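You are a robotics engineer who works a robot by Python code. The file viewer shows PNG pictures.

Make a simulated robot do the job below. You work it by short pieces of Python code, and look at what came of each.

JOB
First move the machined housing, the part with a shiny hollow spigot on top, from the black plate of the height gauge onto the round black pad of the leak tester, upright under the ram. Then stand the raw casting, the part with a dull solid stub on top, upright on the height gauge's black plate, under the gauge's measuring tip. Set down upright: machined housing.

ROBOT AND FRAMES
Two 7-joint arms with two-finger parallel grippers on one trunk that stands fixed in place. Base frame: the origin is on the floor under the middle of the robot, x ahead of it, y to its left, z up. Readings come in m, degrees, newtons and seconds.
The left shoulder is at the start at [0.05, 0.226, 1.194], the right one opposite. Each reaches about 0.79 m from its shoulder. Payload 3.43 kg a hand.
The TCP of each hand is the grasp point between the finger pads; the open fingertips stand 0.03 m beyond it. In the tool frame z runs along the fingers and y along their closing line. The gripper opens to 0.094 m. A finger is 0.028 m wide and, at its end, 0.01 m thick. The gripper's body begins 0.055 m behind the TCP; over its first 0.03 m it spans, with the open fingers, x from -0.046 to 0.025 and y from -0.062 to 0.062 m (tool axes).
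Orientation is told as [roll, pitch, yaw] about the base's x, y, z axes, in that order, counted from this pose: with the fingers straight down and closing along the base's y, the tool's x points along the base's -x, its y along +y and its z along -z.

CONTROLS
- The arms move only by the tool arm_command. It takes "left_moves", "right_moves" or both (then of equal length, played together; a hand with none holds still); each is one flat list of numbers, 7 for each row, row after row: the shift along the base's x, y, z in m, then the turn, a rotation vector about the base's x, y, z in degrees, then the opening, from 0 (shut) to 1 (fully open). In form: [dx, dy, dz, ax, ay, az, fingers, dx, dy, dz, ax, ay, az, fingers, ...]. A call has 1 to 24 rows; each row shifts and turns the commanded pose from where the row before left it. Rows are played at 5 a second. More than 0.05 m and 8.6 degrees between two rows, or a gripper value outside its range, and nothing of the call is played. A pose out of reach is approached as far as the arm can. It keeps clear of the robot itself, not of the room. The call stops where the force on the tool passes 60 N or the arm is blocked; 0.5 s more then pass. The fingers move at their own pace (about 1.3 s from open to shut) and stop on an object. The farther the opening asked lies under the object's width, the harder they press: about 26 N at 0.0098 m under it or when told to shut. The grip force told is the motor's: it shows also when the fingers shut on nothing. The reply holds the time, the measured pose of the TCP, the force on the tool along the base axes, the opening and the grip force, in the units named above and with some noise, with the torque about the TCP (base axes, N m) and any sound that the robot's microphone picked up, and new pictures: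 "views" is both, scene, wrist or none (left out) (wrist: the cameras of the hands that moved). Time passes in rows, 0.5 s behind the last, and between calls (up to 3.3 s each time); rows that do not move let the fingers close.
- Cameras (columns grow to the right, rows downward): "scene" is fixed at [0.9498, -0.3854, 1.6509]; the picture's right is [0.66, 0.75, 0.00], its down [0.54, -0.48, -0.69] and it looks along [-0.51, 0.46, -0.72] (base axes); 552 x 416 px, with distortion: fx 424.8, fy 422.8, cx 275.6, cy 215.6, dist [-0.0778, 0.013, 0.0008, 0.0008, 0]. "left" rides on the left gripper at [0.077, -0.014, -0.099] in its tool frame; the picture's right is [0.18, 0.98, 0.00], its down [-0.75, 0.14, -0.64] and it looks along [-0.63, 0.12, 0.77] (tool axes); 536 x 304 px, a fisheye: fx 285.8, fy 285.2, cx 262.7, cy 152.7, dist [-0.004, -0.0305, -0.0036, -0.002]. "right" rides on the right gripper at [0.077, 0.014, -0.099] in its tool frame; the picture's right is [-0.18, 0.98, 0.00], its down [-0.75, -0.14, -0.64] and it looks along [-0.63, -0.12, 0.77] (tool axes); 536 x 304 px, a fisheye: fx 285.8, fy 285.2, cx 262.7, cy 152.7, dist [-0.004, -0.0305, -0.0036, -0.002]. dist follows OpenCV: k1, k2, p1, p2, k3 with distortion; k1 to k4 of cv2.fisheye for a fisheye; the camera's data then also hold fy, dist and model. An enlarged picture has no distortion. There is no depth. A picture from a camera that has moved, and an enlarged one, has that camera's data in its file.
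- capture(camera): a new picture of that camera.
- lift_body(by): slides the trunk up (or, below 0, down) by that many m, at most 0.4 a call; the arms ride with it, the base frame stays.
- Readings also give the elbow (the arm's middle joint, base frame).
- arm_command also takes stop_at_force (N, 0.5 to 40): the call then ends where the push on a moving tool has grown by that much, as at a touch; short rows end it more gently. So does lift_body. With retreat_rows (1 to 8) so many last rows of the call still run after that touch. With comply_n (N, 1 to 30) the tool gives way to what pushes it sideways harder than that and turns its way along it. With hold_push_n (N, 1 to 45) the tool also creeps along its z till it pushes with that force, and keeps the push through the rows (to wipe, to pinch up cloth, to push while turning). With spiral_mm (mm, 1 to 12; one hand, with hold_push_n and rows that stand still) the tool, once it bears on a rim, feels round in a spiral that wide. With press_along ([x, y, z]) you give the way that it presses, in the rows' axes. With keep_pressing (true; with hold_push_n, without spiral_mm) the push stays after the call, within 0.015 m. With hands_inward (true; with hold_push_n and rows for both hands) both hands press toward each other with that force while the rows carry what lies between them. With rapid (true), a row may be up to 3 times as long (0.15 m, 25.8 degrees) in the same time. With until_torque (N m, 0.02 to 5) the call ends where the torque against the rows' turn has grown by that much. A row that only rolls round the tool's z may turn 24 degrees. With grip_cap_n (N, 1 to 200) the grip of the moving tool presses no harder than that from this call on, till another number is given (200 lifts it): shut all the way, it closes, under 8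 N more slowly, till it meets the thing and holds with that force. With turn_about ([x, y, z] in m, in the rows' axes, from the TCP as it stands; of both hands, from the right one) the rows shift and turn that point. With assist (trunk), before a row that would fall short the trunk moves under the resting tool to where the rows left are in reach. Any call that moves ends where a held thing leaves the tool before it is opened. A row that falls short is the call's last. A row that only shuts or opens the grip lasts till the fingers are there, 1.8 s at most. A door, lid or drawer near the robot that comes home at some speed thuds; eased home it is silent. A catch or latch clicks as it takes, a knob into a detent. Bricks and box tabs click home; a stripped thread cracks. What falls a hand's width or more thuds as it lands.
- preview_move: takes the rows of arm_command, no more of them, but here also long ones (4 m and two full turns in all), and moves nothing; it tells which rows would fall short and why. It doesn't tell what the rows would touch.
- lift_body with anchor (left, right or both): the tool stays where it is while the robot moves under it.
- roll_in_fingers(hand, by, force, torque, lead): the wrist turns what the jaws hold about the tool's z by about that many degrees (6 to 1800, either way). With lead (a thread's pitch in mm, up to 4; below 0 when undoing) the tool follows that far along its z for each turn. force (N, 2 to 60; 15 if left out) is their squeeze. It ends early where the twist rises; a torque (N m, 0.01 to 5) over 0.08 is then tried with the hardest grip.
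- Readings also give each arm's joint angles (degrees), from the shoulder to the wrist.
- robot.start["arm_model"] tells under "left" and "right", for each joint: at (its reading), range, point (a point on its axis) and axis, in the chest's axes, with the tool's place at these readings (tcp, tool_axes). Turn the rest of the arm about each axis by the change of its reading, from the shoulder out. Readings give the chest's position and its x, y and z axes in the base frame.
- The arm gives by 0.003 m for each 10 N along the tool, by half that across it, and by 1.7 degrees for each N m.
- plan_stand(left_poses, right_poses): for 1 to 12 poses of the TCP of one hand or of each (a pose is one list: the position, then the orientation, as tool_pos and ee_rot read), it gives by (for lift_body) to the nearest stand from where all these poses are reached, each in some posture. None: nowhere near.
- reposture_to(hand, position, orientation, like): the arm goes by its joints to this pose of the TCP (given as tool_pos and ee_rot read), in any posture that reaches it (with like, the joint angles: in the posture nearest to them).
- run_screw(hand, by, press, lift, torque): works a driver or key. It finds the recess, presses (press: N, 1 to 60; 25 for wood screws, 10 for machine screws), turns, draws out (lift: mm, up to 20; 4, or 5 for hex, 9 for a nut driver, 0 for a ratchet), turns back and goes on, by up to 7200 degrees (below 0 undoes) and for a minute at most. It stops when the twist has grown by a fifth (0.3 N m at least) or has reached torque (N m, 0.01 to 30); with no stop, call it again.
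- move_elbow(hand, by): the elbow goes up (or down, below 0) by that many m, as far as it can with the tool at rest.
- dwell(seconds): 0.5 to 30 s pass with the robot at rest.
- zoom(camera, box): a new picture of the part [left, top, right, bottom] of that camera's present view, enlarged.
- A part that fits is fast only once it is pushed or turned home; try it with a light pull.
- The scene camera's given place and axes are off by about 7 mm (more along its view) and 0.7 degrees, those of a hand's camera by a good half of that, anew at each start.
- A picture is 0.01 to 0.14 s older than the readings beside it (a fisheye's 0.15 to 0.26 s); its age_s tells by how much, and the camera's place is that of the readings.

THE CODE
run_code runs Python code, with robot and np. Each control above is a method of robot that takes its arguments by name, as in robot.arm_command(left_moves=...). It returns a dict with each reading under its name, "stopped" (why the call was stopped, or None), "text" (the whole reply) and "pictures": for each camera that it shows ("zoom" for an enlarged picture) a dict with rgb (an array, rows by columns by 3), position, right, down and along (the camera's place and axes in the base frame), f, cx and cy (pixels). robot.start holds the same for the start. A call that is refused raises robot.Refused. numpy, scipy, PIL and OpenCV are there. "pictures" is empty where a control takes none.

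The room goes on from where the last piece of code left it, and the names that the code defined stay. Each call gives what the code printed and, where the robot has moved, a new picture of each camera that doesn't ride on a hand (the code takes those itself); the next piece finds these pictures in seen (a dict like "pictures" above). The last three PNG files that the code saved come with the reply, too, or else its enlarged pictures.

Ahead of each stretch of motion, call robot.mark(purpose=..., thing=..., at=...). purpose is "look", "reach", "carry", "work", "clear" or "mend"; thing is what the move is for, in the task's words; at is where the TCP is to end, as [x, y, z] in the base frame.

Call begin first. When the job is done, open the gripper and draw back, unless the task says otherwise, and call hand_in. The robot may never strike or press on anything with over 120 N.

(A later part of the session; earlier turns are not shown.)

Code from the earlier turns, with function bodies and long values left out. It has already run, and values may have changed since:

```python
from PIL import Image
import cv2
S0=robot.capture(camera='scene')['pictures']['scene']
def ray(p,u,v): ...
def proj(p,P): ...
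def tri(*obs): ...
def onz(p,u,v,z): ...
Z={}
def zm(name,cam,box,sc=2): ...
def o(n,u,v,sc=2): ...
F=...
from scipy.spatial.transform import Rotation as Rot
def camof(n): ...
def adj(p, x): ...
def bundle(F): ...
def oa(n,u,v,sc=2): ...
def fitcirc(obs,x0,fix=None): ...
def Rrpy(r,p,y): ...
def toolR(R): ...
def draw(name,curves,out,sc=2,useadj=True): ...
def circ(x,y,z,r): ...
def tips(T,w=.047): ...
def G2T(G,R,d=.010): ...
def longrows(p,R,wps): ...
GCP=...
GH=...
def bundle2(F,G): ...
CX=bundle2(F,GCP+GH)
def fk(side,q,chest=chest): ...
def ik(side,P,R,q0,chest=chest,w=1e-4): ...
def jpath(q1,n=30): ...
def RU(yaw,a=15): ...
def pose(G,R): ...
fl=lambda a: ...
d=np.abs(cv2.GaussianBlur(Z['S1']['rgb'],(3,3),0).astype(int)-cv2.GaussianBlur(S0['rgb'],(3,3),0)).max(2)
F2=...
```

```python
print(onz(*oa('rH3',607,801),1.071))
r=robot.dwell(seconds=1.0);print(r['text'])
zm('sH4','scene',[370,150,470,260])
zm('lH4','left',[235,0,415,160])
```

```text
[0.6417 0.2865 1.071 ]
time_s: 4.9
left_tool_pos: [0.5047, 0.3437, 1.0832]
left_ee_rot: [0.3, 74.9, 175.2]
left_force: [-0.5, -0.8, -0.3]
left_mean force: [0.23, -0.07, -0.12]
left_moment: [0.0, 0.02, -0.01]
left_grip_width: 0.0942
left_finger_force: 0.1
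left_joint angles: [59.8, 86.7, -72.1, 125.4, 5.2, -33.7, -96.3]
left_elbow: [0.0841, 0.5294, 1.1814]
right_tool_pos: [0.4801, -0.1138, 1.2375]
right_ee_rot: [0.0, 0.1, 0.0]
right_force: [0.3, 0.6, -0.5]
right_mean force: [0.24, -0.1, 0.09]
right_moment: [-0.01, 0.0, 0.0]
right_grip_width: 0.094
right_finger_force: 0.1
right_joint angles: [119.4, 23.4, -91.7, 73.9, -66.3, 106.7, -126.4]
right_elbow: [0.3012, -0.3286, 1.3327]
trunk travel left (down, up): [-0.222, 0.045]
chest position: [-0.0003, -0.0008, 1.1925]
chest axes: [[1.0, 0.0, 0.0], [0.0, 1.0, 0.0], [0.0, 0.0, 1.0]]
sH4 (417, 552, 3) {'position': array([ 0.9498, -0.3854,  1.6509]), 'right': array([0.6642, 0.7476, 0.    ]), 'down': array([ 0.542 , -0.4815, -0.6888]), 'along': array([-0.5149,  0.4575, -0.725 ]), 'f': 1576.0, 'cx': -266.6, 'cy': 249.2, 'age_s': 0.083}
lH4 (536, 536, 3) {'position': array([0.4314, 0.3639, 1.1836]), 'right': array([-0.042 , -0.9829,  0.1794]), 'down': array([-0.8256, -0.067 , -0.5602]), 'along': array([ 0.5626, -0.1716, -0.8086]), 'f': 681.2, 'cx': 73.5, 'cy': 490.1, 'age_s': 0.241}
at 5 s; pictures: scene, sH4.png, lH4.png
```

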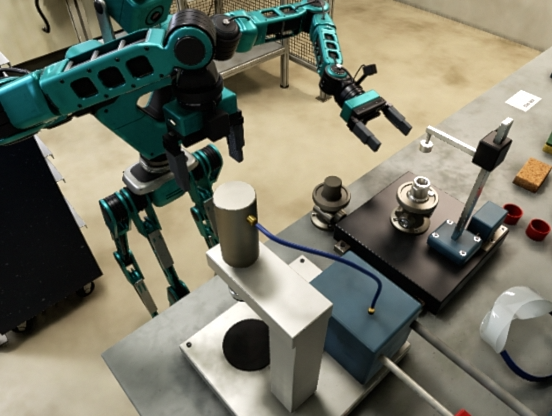

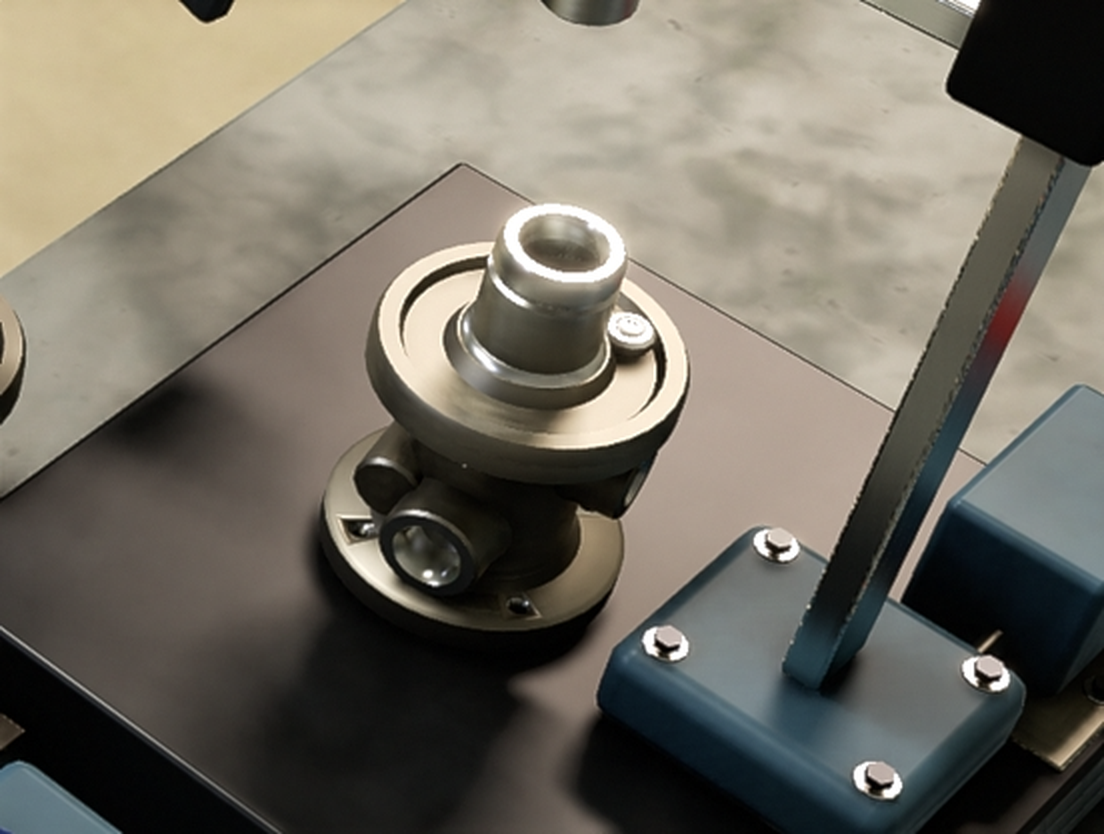

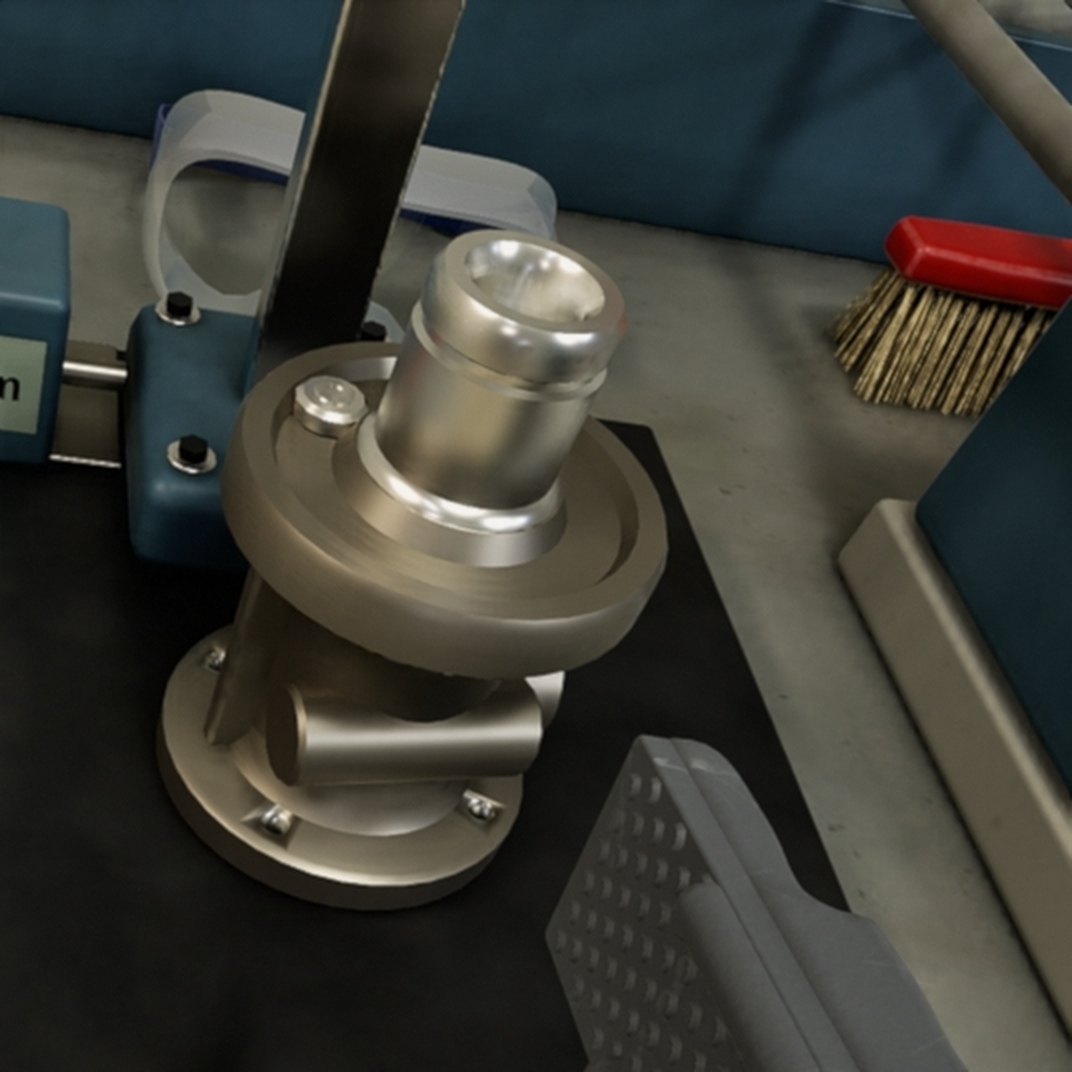

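```python
F['hTop4']=[('sH4',559,240),('lH4',535,281)]
F['hBoss4']=[('sH4',630,326),('lH4',331,398)]
F['hHole4']=[('sH4',362,528),('lH4',481,806)]
F['gBolt2']=[('sH4',779,538),('rH3',216,865),('lH4',193,446)]
F['gBolt1']=[('sH4',668,636),('rH3',37,889)]
F['gBolt4']=[('sH4',988,667),('lH4',179,300)]
F['gBolt3']=[('sH4',880,772),('lH4',373,328)]
F['plateFL']=[('lC',978,660),('rH',836,265),('sH4',463,163),('lF',458,510)]
F['boltA']+=[('lB',911,649)];F['boltB']+=[('lB',250,618)];F['cornerA']+=[('lB',950,687)];F['pad']+=[('lB',597,467)]
F['button']+=[('lB',352,521)];F['tipTop']+=[('lW',383,482)]
CX=bundle2(F,GCP+GH)
for k,v in F.items(): print(k,*tri(*[oa(*a) for a in v]))
print(onz(*oa('sH4',559,240),1.071),onz(*oa('lH4',535,281),1.071))
print('box top',tri(oa('lB',733,126),oa('rP',688,724)))
```

```text
[[-7.21 -7.85  7.82 -0.06  0.19  0.44]
 [-2.44 -1.71  3.31 -0.23 -0.28  0.17]
 [-3.52 -3.24 -2.95 -0.33  0.05 -0.  ]] 29.52355182820849
castTop [0.499  0.1804 1.0219] [0.0006, 0.0007, 0.001]
houseTop [0.5927 0.336  1.0721] [0.0003, 0.0003]
boltA [ 0.5647 -0.2633  0.9327] [0.0006, 0.0006, 0.001, 0.001]
boltB [0.5646 0.0257 0.9324] [0.0011, 0.0008, 0.0, 0.0008]
cornerA [ 0.5522 -0.2769  0.9268] [0.0003, 0.0001, 0.0001, 0.0003]
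plateFR [0.5519 0.1414 0.9483] [0.0008, 0.0008]
plateFL [0.5522 0.4175 0.949 ] [0.0003, 0.0004, 0.0004, 0.0005]
pad [ 0.638  -0.1796  0.9323] [0.0012, 0.0012, 0.0006, 0.0009]
clampBolt [0.5877 0.1262 0.9247] [0.0012, 0.001, 0.0002]
castHole [0.4758 0.1547 0.9121] [0.0004, 0.0007, 0.001]
houseHole [0.5737 0.3064 0.963 ] [0.0002, 0.0002, 0.0004]
houseHole2 [0.5635 0.3562 0.9628] [0.0001, 0.0001]
port [0.6003 0.2968 0.9806] [0.0, 0.0]
tipTop [0.6379 0.281  1.1526] [0.0003, 0.0001, 0.0002]
armEndL [0.6324 0.282  1.1911] [0.0001, 0.0001]
armEndR [0.6326 0.2736 1.1912] [0.0003, 0.0003]
ramTop [ 0.639  -0.1794  1.1285] [0.0002, 0.0002]
colTop [0.7617 0.2782 1.2688] [0.0004, 0.0004]
gBolt1 [0.7309 0.2519 0.9834] [0.0003, 0.0003]
gBolt2 [0.7313 0.3071 0.9838] [0.0004, 0.0007, 0.0004]
gBolt3 [0.7968 0.2516 0.9846] [0.0001, 0.0001]
castBoss [0.479  0.1996 0.9874] [0.0007, 0.0007]
button [ 0.5994 -0.0299  0.9384] [0.0011, 0.0019, 0.001]
hTop4 [0.6571 0.2705 1.0721] [0.0007, 0.0007]
hBoss4 [0.6743 0.294  1.0364] [0.0, 0.0]
hHole4 [0.6396 0.2409 0.9634] [0.0001, 0.0001]
gBolt4 [0.797  0.307  0.9843] [0.0, 0.0]
[0.6564 0.2709 1.071 ] [0.6605 0.2697 1.071 ]
box top (array([ 0.6735, -0.0864,  1.0553]), [0.0001, 0.0001])
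at 5 s; pictures: none, as the robot has not moved
```

```python
from scipy.interpolate import PchipInterpolator,CubicSpline
from scipy.spatial.transform import Slerp
Hc=np.array([.657,.2705]);Cc=np.array([.499,.1804]);Pc=np.array([.6385,-.1795]);Tc=np.array([.638,.2805])
def ease(n,a=.3):
    t=(np.arange(n)+.5)/n;v=np.minimum(1,np.minimum(t,1-t)/a);v=np.sin(v*np.pi/2)
    return np.r_[0,np.cumsum(v)/v.sum()]
def path(wps,n,a=.3):
    P=np.array([w[0] for w in wps]);s=np.r_[0,np.cumsum(np.linalg.norm(np.diff(P,axis=0),axis=1))];s/=s[-1]
    u=np.clip(ease(n,a),0,1)
    PP=PchipInterpolator(s,P)(u);RR=Slerp(s,Rot.concatenate([w[1] for w in wps]))(u);g=np.interp(u,s,[w[2] for w in wps])
    rows=np.array([np.r_[PP[i+1]-PP[i],(RR[i+1]*RR[i].inv()).as_rotvec(degrees=True),g[i+1]] for i in range(n)])
    assert np.linalg.norm(rows[:,:3],axis=1).max()<.05 and np.linalg.norm(rows[:,3:6],axis=1).max()<8.6,rows
    return rows,PP
def cur(r): return np.array(r['left_tool_pos']),Rrpy(*r['left_ee_rot'])
def show(r):
    print('stopped',r['stopped']);print('\n'.join(l for l in r['text'].split('\n') if not l.startswith(('right_','trunk','chest axes'))))
p,R=cur(r);Rh=RU(-15);Tg=G2T([*Hc,1.060],Rh)
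rows,PP=path([(p,R,1),(Tg-toolR(Rh)[:,2]*.05+[0,0,-.005],Rh,.8),(Tg,Rh,.68)],8)
print(PP.round(3));pv=robot.preview_move(left_moves=fl(rows.ravel()))['text'];print(pv)
if 'every row' in pv:
    robot.mark(purpose='reach',thing='machined housing',at=fl(Tg))
    r=robot.arm_command(left_moves=fl(rows.ravel()),views='wrist');show(r);print(Tg)
    zm('lG','left',[170,40,370,220]);zm('sG2','scene',[370,150,470,260])
    draw('lG',[circ(*Hc,1.072,.0165),circ(*Hc,1.034,.0427)],'lG.png')
```

```text
[[0.505 0.344 1.083]
 [0.511 0.338 1.083]
 [0.528 0.324 1.081]
 [0.55  0.31  1.078]
 [0.572 0.298 1.075]
 [0.595 0.288 1.071]
 [0.619 0.28  1.068]
 [0.64  0.275 1.064]
 [0.648 0.273 1.063]]
every row is in reach
stopped None
time_s: 7.1
left_tool_pos: [0.6466, 0.2714, 1.063]
left_ee_rot: [-1.0, 75.0, 164.0]
left_force: [0.3, 0.0, 0.8]
left_moment: [-0.02, 0.03, -0.01]
left_grip_width: 0.0631
left_finger_force: 0.1
left_joint angles: [69.8, 57.7, -77.6, 93.5, 19.4, -22.4, -117.2]
left_elbow: [0.2174, 0.4708, 1.137]
left joints allow a turn about the tool's z of: [140.0, -360.0]
chest position: [-0.0003, -0.0008, 1.1925]
[0.64766987 0.273      1.06258819]
lG (536, 536, 3) {'position': array([0.5791, 0.3049, 1.1633]), 'right': array([-0.2107, -0.9619,  0.1742]), 'down': array([-0.8233,  0.0785, -0.5621]), 'along': array([ 0.527 , -0.2619, -0.8085]), 'f': 689.9, 'cx': 246.4, 'cy': 332.7, 'age_s': 0.248}
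sG2 (417, 552, 3) {'position': array([ 0.9498, -0.3854,  1.6509]), 'right': array([0.6642, 0.7476, 0.    ]), 'down': array([ 0.542 , -0.4815, -0.6888]), 'along': array([-0.5149,  0.4575, -0.725 ]), 'f': 1576.0, 'cx': -266.6, 'cy': 249.2, 'age_s': 0.057}
at 7 s; pictures: scene, sG2.png, lG.png
```

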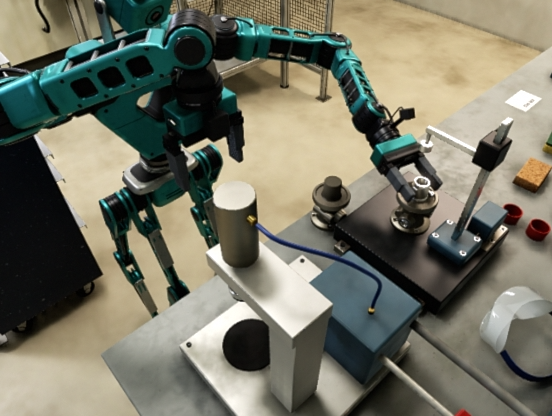

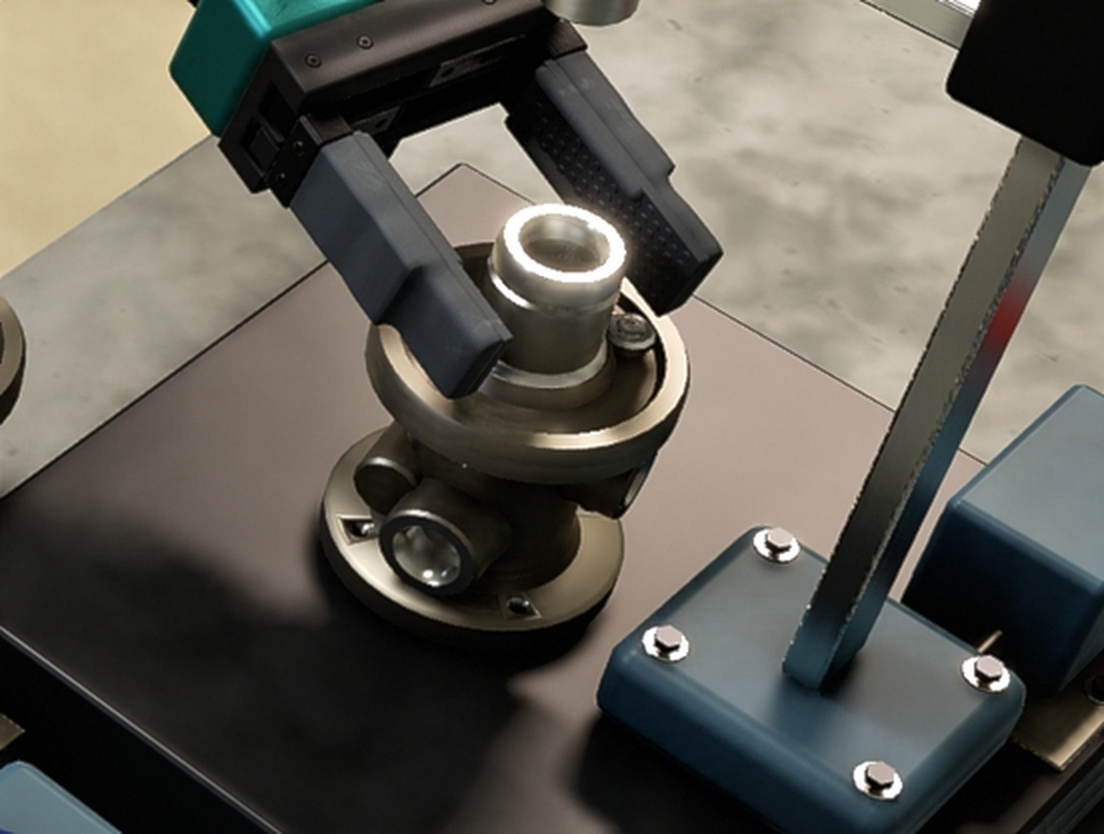

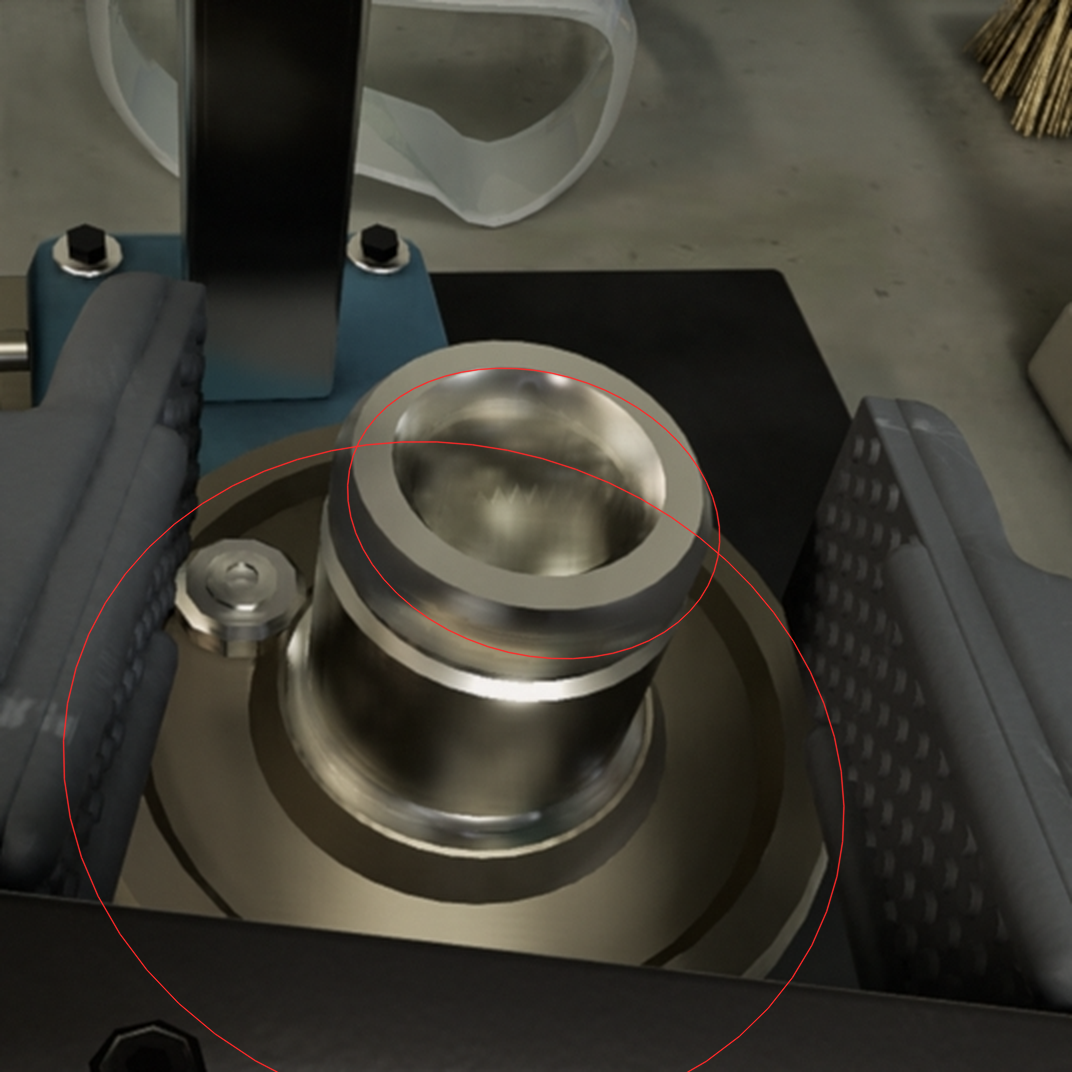

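```python
r=robot.arm_command(left_moves=[0,0,0,0,0,0,0]);show(r)
rg=r
if .028<r['left_grip_width']<.042:
    robot.mark(purpose='carry',thing='machined housing',at=fl(G2T([*Pc,1.044],RU(-28))))
    r=robot.arm_command(left_moves=[0,0,.006,0,0,0,0, -.001,-.002,.010,0,0,0,0, -.003,-.006,.008,0,0,0,0]);show(r)
zm('lG2','left',[170,40,370,220]);zm('sG3','scene',[370,150,470,260])
```

```text
stopped None
time_s: 8.2
left_tool_pos: [0.6467, 0.2739, 1.0624]
left_ee_rot: [-0.8, 75.0, 164.3]
left_force: [-0.5, 1.8, 0.9]
left_mean force: [-0.08, 1.44, 0.1]
left_moment: [-0.03, 0.0, 0.02]
left_grip_width: 0.0398
left_finger_force: 25.7
left_joint angles: [69.8, 57.7, -77.5, 93.5, 19.3, -22.6, -117.0]
left_elbow: [0.2193, 0.4707, 1.1349]
left joints allow a turn about the tool's z of: [140.0, -360.0]
chest position: [-0.0003, -0.0005, 1.1925]
stopped None
time_s: 10.0
left_tool_pos: [0.6449, 0.2668, 1.0877]
left_ee_rot: [0.1, 74.9, 165.2]
left_force: [0.5, 0.0, -7.4]
left_moment: [0.05, 0.07, -0.01]
left_grip_width: 0.0393
left_finger_force: 25.4
left_joint angles: [74.0, 58.4, -79.1, 96.2, 23.7, -25.6, -118.9]
left_elbow: [0.22, 0.4745, 1.1494]
left joints allow a turn about the tool's z of: [130.0, -360.0]
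chest position: [0.0005, -0.001, 1.1931]
lG2 (536, 536, 3) {'position': array([0.576 , 0.2978, 1.1871]), 'right': array([-0.2056, -0.9625,  0.177 ]), 'down': array([-0.8247,  0.0731, -0.5608]), 'along': array([ 0.5269, -0.2613, -0.8088]), 'f': 689.9, 'cx': 246.4, 'cy': 332.7, 'age_s': 0.236}
sG3 (417, 552, 3) {'position': array([ 0.9498, -0.3854,  1.6509]), 'right': array([0.6642, 0.7476, 0.    ]), 'down': array([ 0.542 , -0.4815, -0.6888]), 'along': array([-0.5149,  0.4575, -0.725 ]), 'f': 1576.0, 'cx': -266.6, 'cy': 249.2, 'age_s': 0.078}
at 10 s; pictures: scene, lG2.png, sG3.png
```

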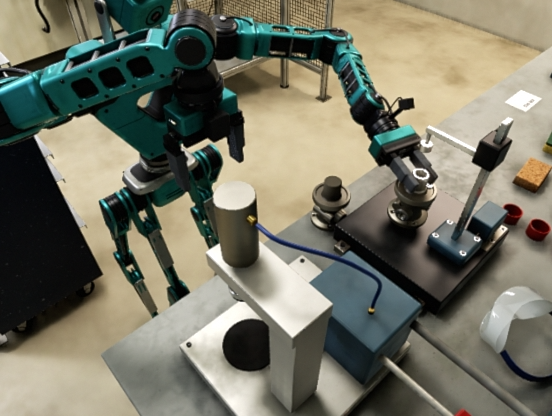

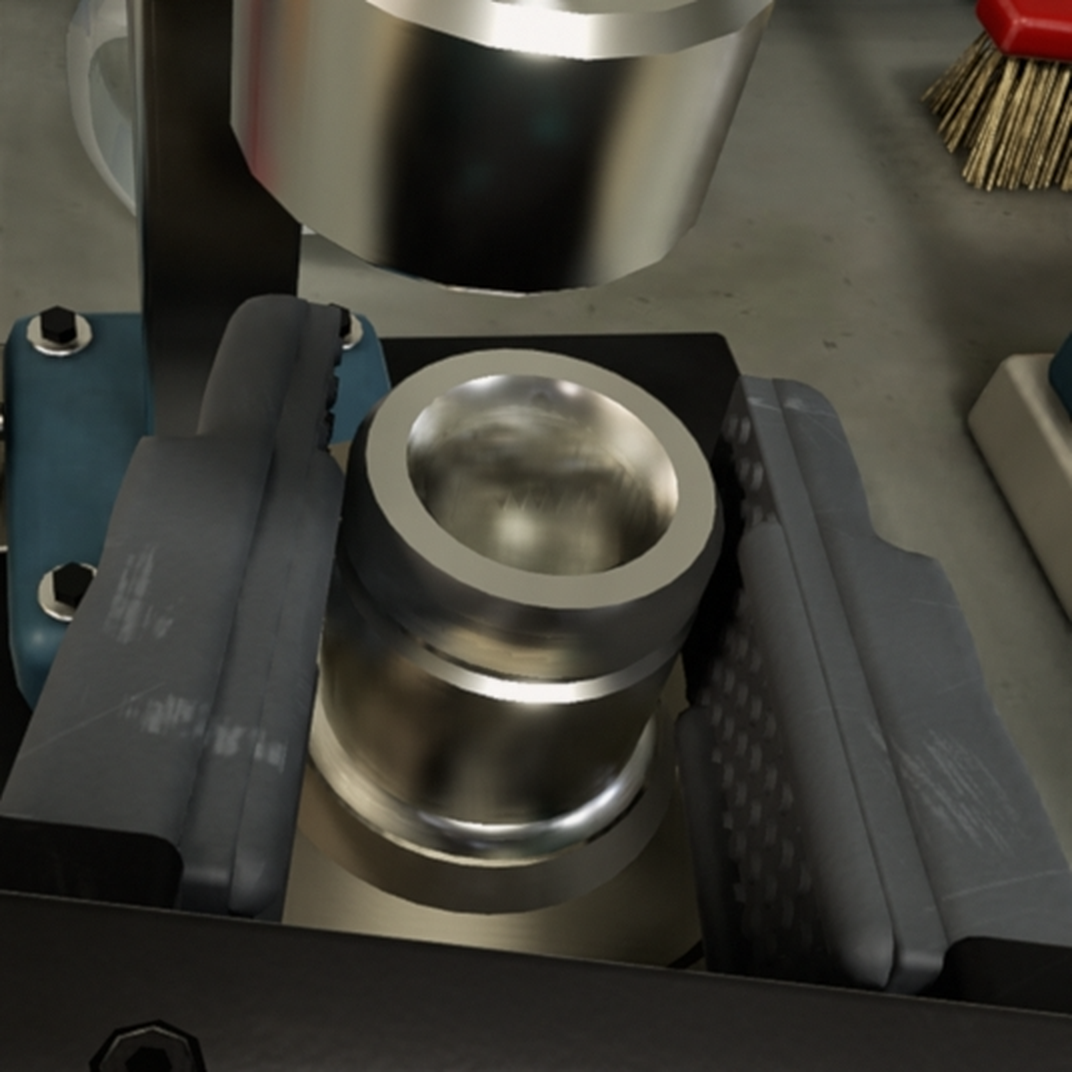

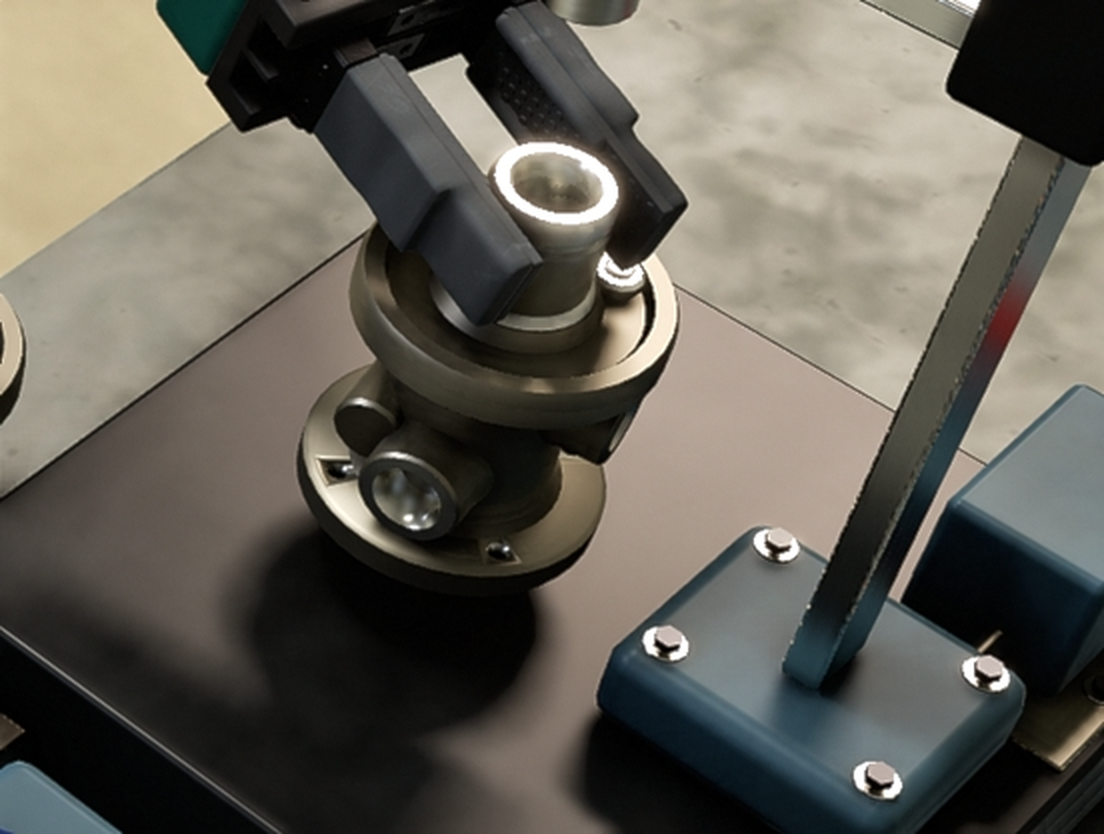

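```python
def W(G,y,g): return (G2T(G,RU(y)),RU(y),g)
p,R=cur(r);n=18
rows,PP=path([(p,R,0),W([.623,.18,1.089],-17,0),W([.594,.04,1.088],-22,0),W([.596,-.09,1.076],-27,0),W([.613,-.155,1.064],-28,0),W([*Pc,1.054],-28,0)],n)
e=np.r_[ease(8),np.ones(n-8)];rr=np.array([np.r_[np.array([-.02,-.17,0])*(e[i+1]-e[i]),0,0,0,1] for i in range(n)])
print(PP.round(3));pv=robot.preview_move(left_moves=fl(rows.ravel()),right_moves=fl(rr.ravel()))['text'];print(pv)
if 'every row' in pv:
    r=robot.arm_command(left_moves=fl(rows.ravel()),right_moves=fl(rr.ravel()),views='wrist');show(r)
    Z['L2']=r['pictures']['left'];Z['R2']=r['pictures']['right']
    Image.fromarray(np.vstack([Z['L2']['rgb'],Z['R2']['rgb']])).resize((1072,1216),Image.LANCZOS).save('w.png')
    zm('sP2','scene',[170,270,300,400])
```

```text
[[ 0.645  0.267  1.088]
 [ 0.643  0.262  1.088]
 [ 0.637  0.249  1.089]
 [ 0.629  0.229  1.09 ]
 [ 0.62   0.203  1.091]
 [ 0.611  0.172  1.092]
 [ 0.602  0.14   1.091]
 [ 0.593  0.108  1.091]
 [ 0.587  0.075  1.091]
 [ 0.585  0.042  1.091]
 [ 0.585  0.009  1.089]
 [ 0.586 -0.024  1.086]
 [ 0.586 -0.057  1.082]
 [ 0.588 -0.09   1.078]
 [ 0.593 -0.122  1.073]
 [ 0.603 -0.147  1.067]
 [ 0.615 -0.163  1.062]
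 [ 0.626 -0.172  1.058]
 [ 0.63  -0.175  1.057]]
every row is in reach
stopped None
time_s: 14.8
left_tool_pos: [0.63, -0.1753, 1.0551]
left_ee_rot: [0.3, 74.9, 152.3]
left_force: [1.3, -0.1, -7.2]
left_moment: [0.0, 0.06, -0.03]
left_grip_width: 0.0374
left_finger_force: 25.6
left_joint angles: [72.5, -6.1, -81.4, 62.9, 3.8, -42.1, -108.9]
left_elbow: [0.3369, 0.1739, 1.1058]
left joints allow a turn about the tool's z of: [130.0, -100.0]
right joints allow a turn about the tool's z of: [330.0, -30.0]
chest position: [0.0015, 0.0003, 1.1932]
sP2 (417, 552, 3) {'position': array([ 0.9498, -0.3854,  1.6509]), 'right': array([0.6642, 0.7476, 0.    ]), 'down': array([ 0.542 , -0.4815, -0.6888]), 'along': array([-0.5149,  0.4575, -0.725 ]), 'f': 1321.5, 'cx': 405.2, 'cy': -170.2, 'age_s': 0.074}
at 15 s; pictures: scene, w.png, sP2.png
```

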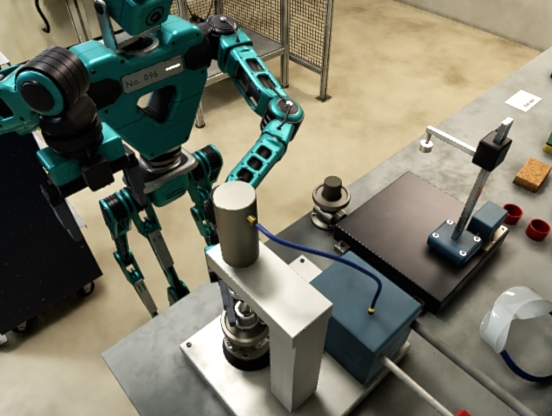

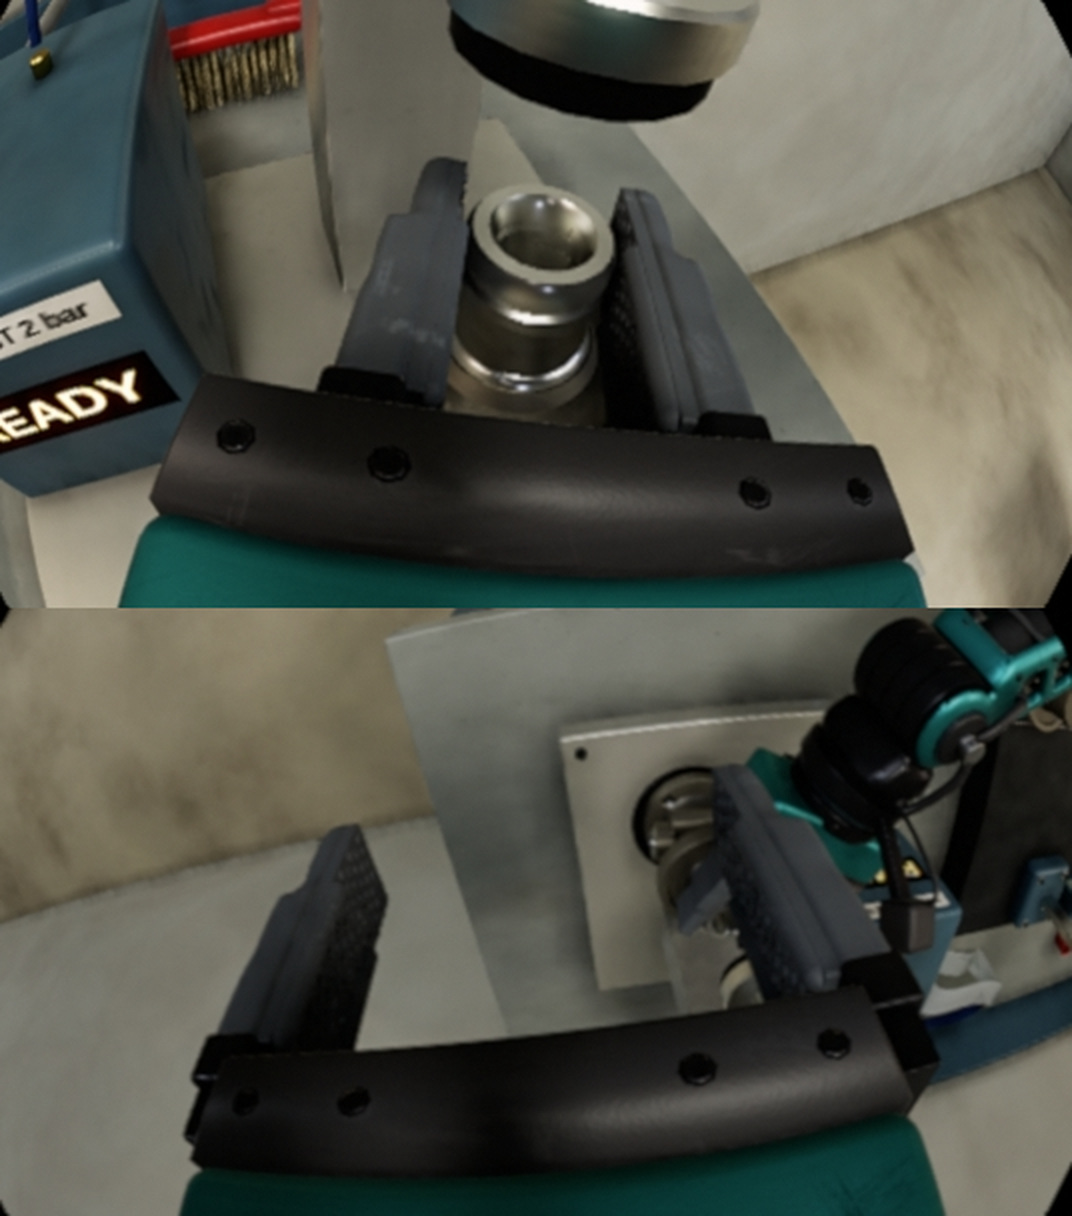

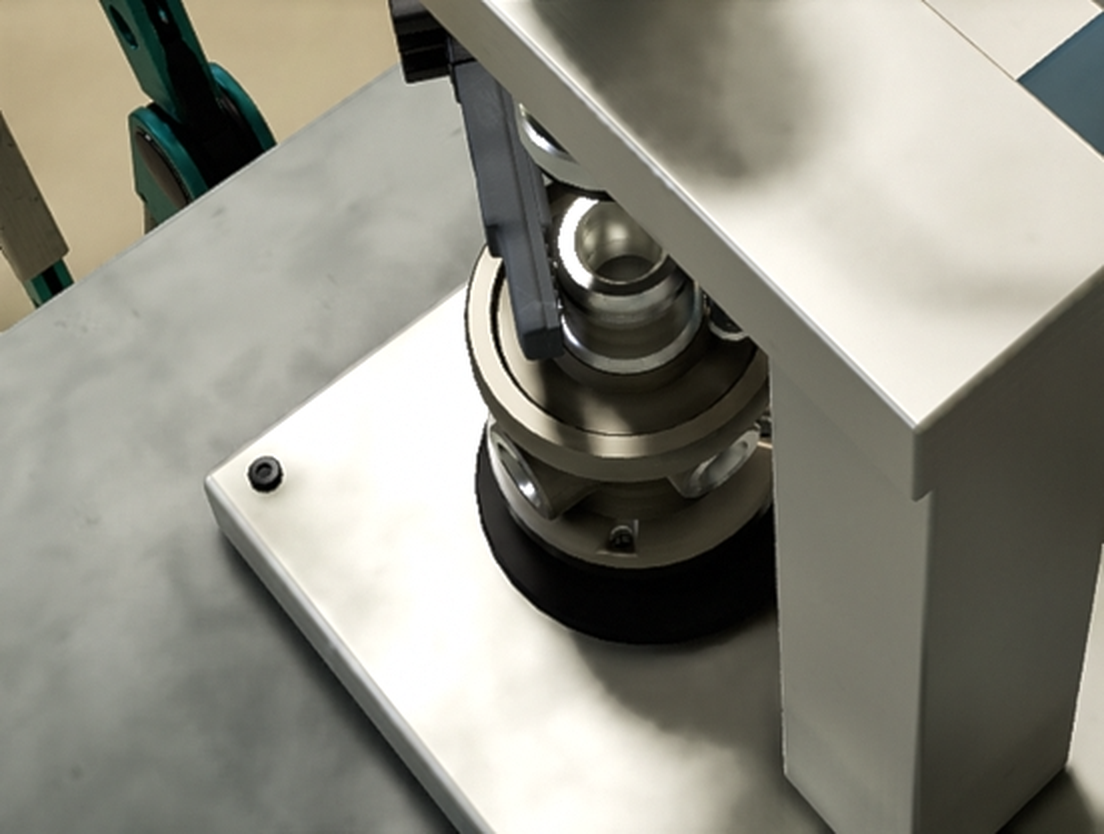

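```python
zm('rP2','right',[300,60,390,170]);zm('lG3','left',[170,40,370,220]);zm('sP3','scene',[215,290,285,375])
zb=.932+.009
cs=[circ(*Pc,.932,.051),circ(*Pc,zb+.010,.043),circ(*Pc,zb+.0855,.0427),circ(*Pc,zb+.1234,.0155)]
draw('rP2',cs,'rP2.png');draw('sP3',cs,'sP3.png');draw('lG3',cs[2:]+[circ(*Pc,zb+.089,.020)],'lG3.png')
```

```text
rP2 (536, 536, 3) {'position': array([ 0.3844, -0.2696,  1.3349]), 'right': array([0.1834, 0.983 , 0.0013]), 'down': array([ 0.7538, -0.1414,  0.6418]), 'along': array([ 0.6311, -0.1167, -0.7669]), 'f': 1247.0, 'cx': -125.4, 'cy': 454.3, 'age_s': 0.192}
lG3 (536, 536, 3) {'position': array([ 0.5705, -0.128 ,  1.156 ]), 'right': array([-0.419 , -0.8902,  0.1789]), 'down': array([-0.7874,  0.2582, -0.5598]), 'along': array([ 0.4522, -0.3754, -0.8091]), 'f': 689.9, 'cx': 246.4, 'cy': 332.7, 'age_s': 0.232}
sP3 (417, 552, 3) {'position': array([ 0.9498, -0.3854,  1.6509]), 'right': array([0.6642, 0.7476, 0.    ]), 'down': array([ 0.542 , -0.4815, -0.6888]), 'along': array([-0.5149,  0.4575, -0.725 ]), 'f': 2033.4, 'cx': 400.4, 'cy': -358.7, 'age_s': 0.074}
at 15 s; pictures: rP2.png, sP3.png, lG3.png
```

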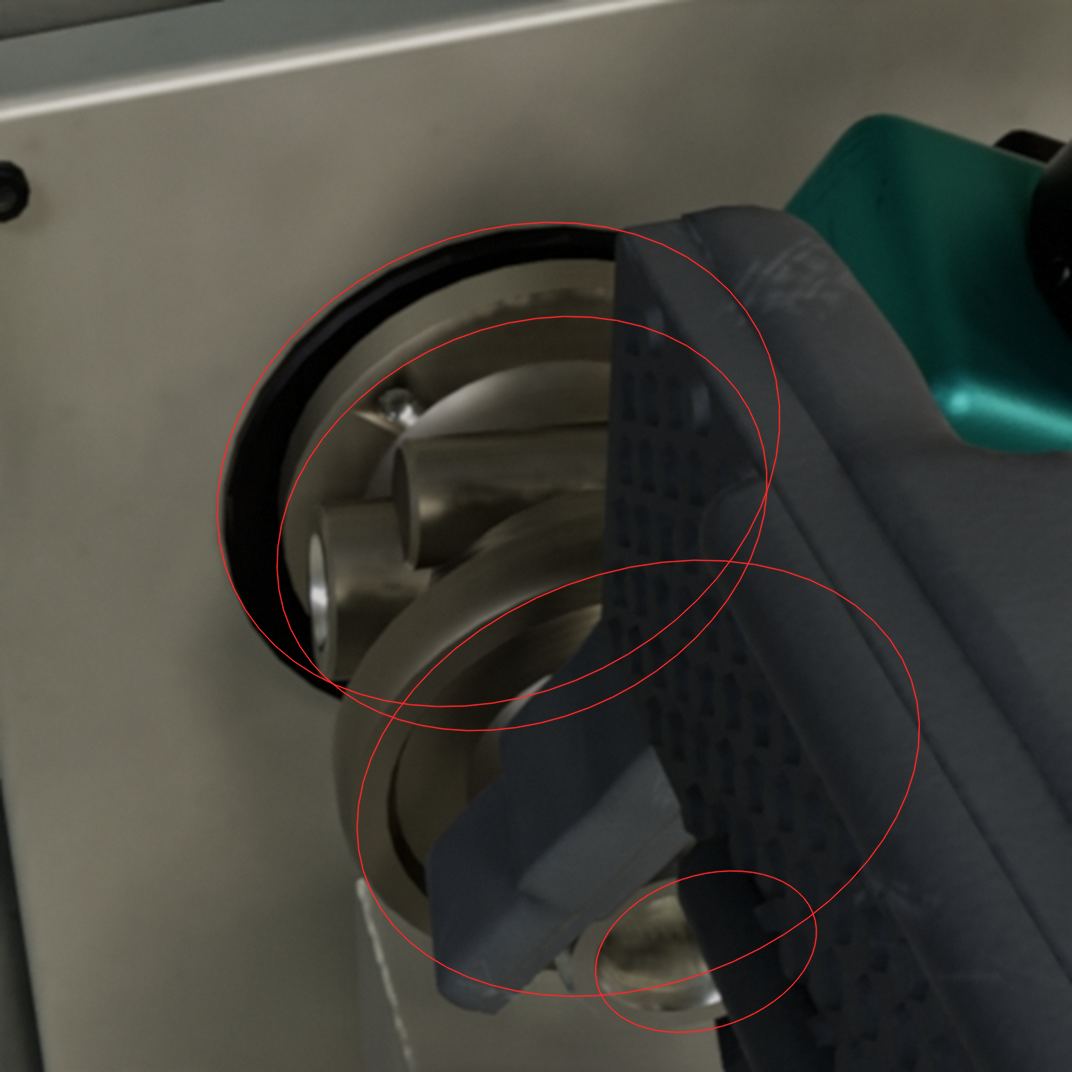

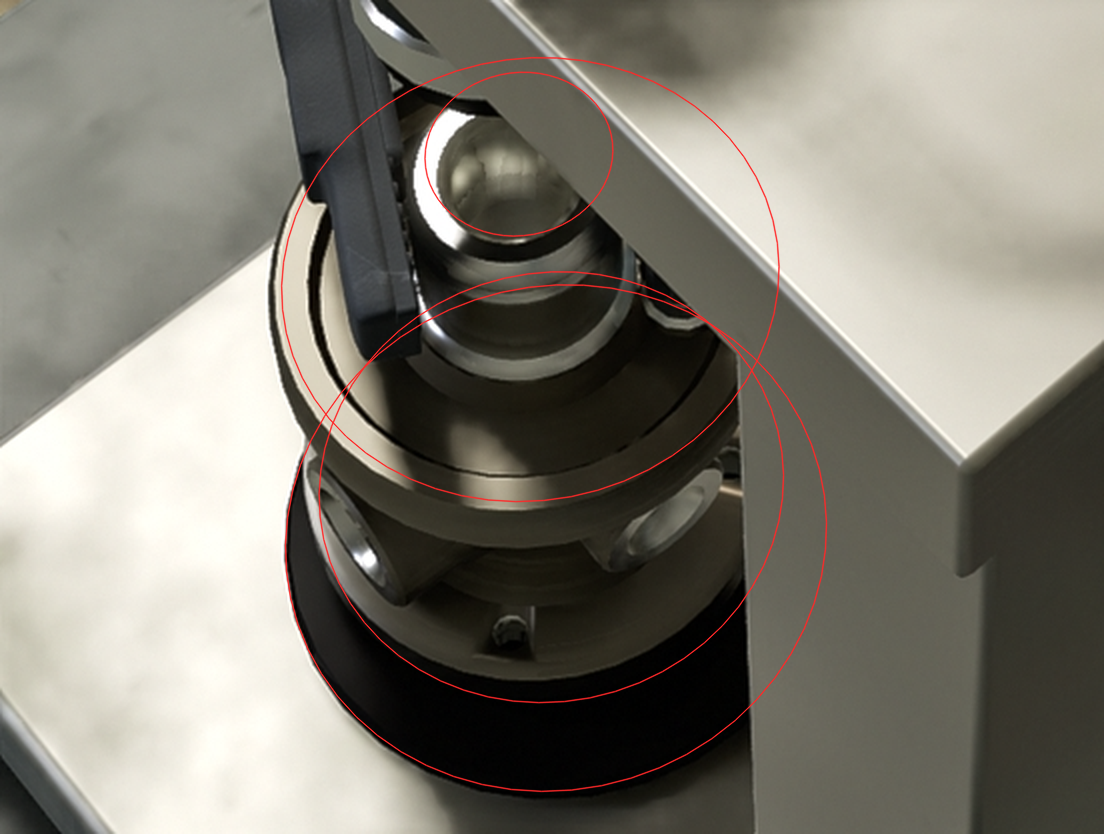

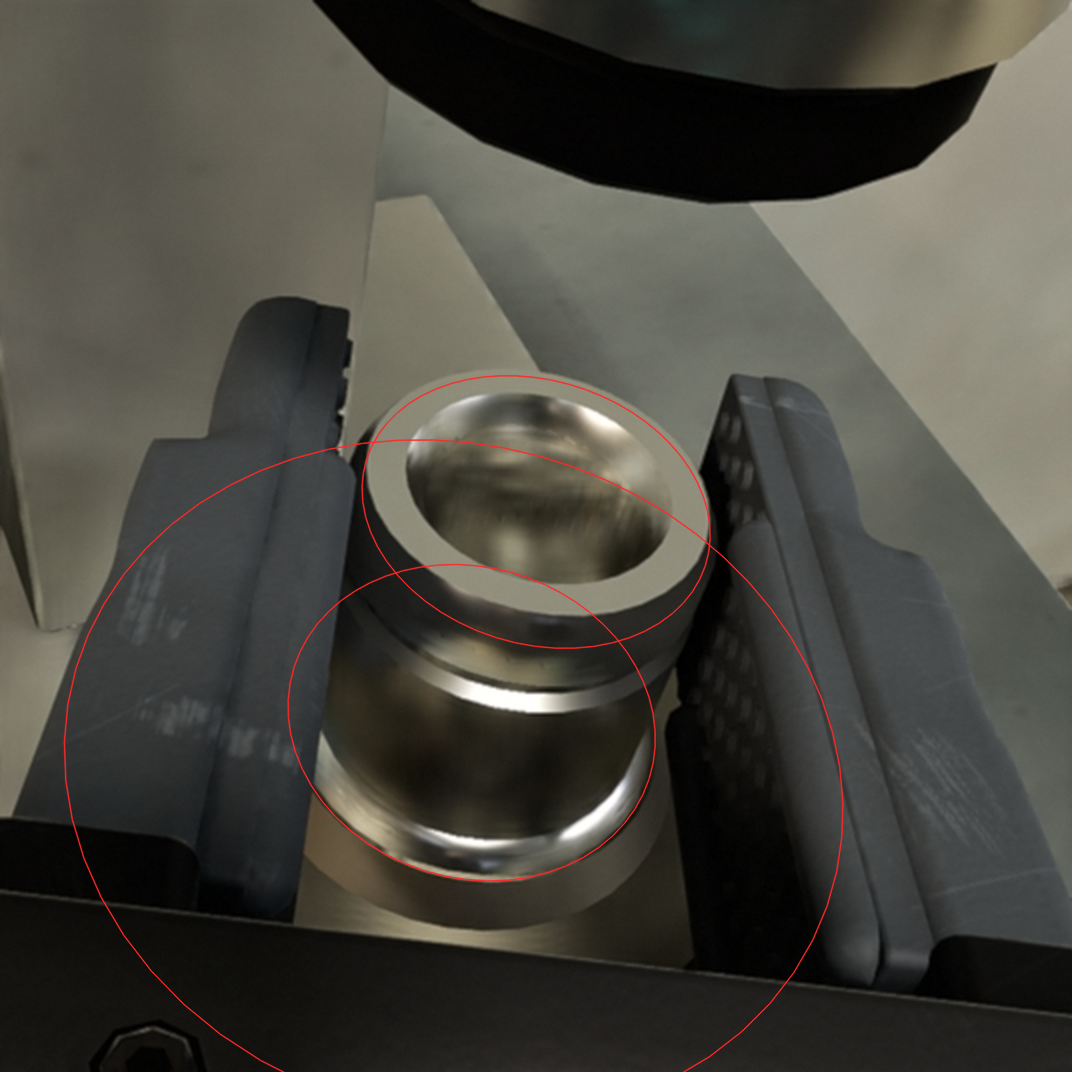

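```python
p,R=cur(r)
Rp=RU(-28,11);Gt=np.r_[Pc+[-.0003,.0023],1.0505]
T1=G2T(Gt,Rp);dr=(Rp*RU(-28).inv()).as_rotvec(degrees=True)
rows=[np.r_[(T1-p)/2,dr/2,0]]*2+[np.r_[0,0,-.0015,0,0,0,0]]*7
print(T1-p,dr)
r=robot.arm_command(left_moves=fl(np.ravel(rows)),stop_at_force=5.5);show(r)
zm('rP2','right',[300,60,390,170]);zm('sP3','scene',[215,290,285,375])
zb=.932
cs=[circ(*Pc,.932,.051),circ(*Pc,zb+.010,.043),circ(*Pc,zb+.0855,.0427),circ(*Pc,zb+.1234,.0155)]
draw('rP2',cs,'rP2.png');draw('sP3',cs,'sP3.png')
```

```text
[-0.00046725  0.00270846 -0.00269191] [-1.87788625 -3.53179037  0.        ]
stopped stopped in row 7 (left hand): the force on the tool changed by as much as was asked; the commanded pose now lies on the row's line, as far along as the tool got
time_s: 16.6
left_tool_pos: [0.6295, -0.1728, 1.0502]
left_ee_rot: [0.3, 79.3, 152.4]
left_force: [-0.8, 1.2, -3.9]
left_moment: [-0.03, 0.03, 0.01]
left_grip_width: 0.0374
left_finger_force: 26.0
left_joint angles: [69.6, -5.2, -80.8, 63.8, -5.9, -40.7, -103.5]
left_elbow: [0.3333, 0.1799, 1.0906]
left joints allow a turn about the tool's z of: [130.0, -100.0]
chest position: [0.001, 0.0004, 1.1932]
stopped in row 7 (left hand): the force on the tool changed by as much as was asked; the commanded pose now lies on the row's line, as far along as the tool got
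rP2 (536, 536, 3) {'position': array([ 0.3833, -0.2692,  1.3352]), 'right': array([0.1834, 0.983 , 0.0001]), 'down': array([ 0.7543, -0.1409,  0.6413]), 'along': array([ 0.6304, -0.1175, -0.7673]), 'f': 1247.0, 'cx': -125.4, 'cy': 454.3, 'age_s': 0.191}
sP3 (417, 552, 3) {'position': array([ 0.9498, -0.3854,  1.6509]), 'right': array([0.6642, 0.7476, 0.    ]), 'down': array([ 0.542 , -0.4815, -0.6888]), 'along': array([-0.5149,  0.4575, -0.725 ]), 'f': 2033.4, 'cx': 400.4, 'cy': -358.7, 'age_s': 0.04}
at 17 s; pictures: scene, rP2.png, sP3.png
```

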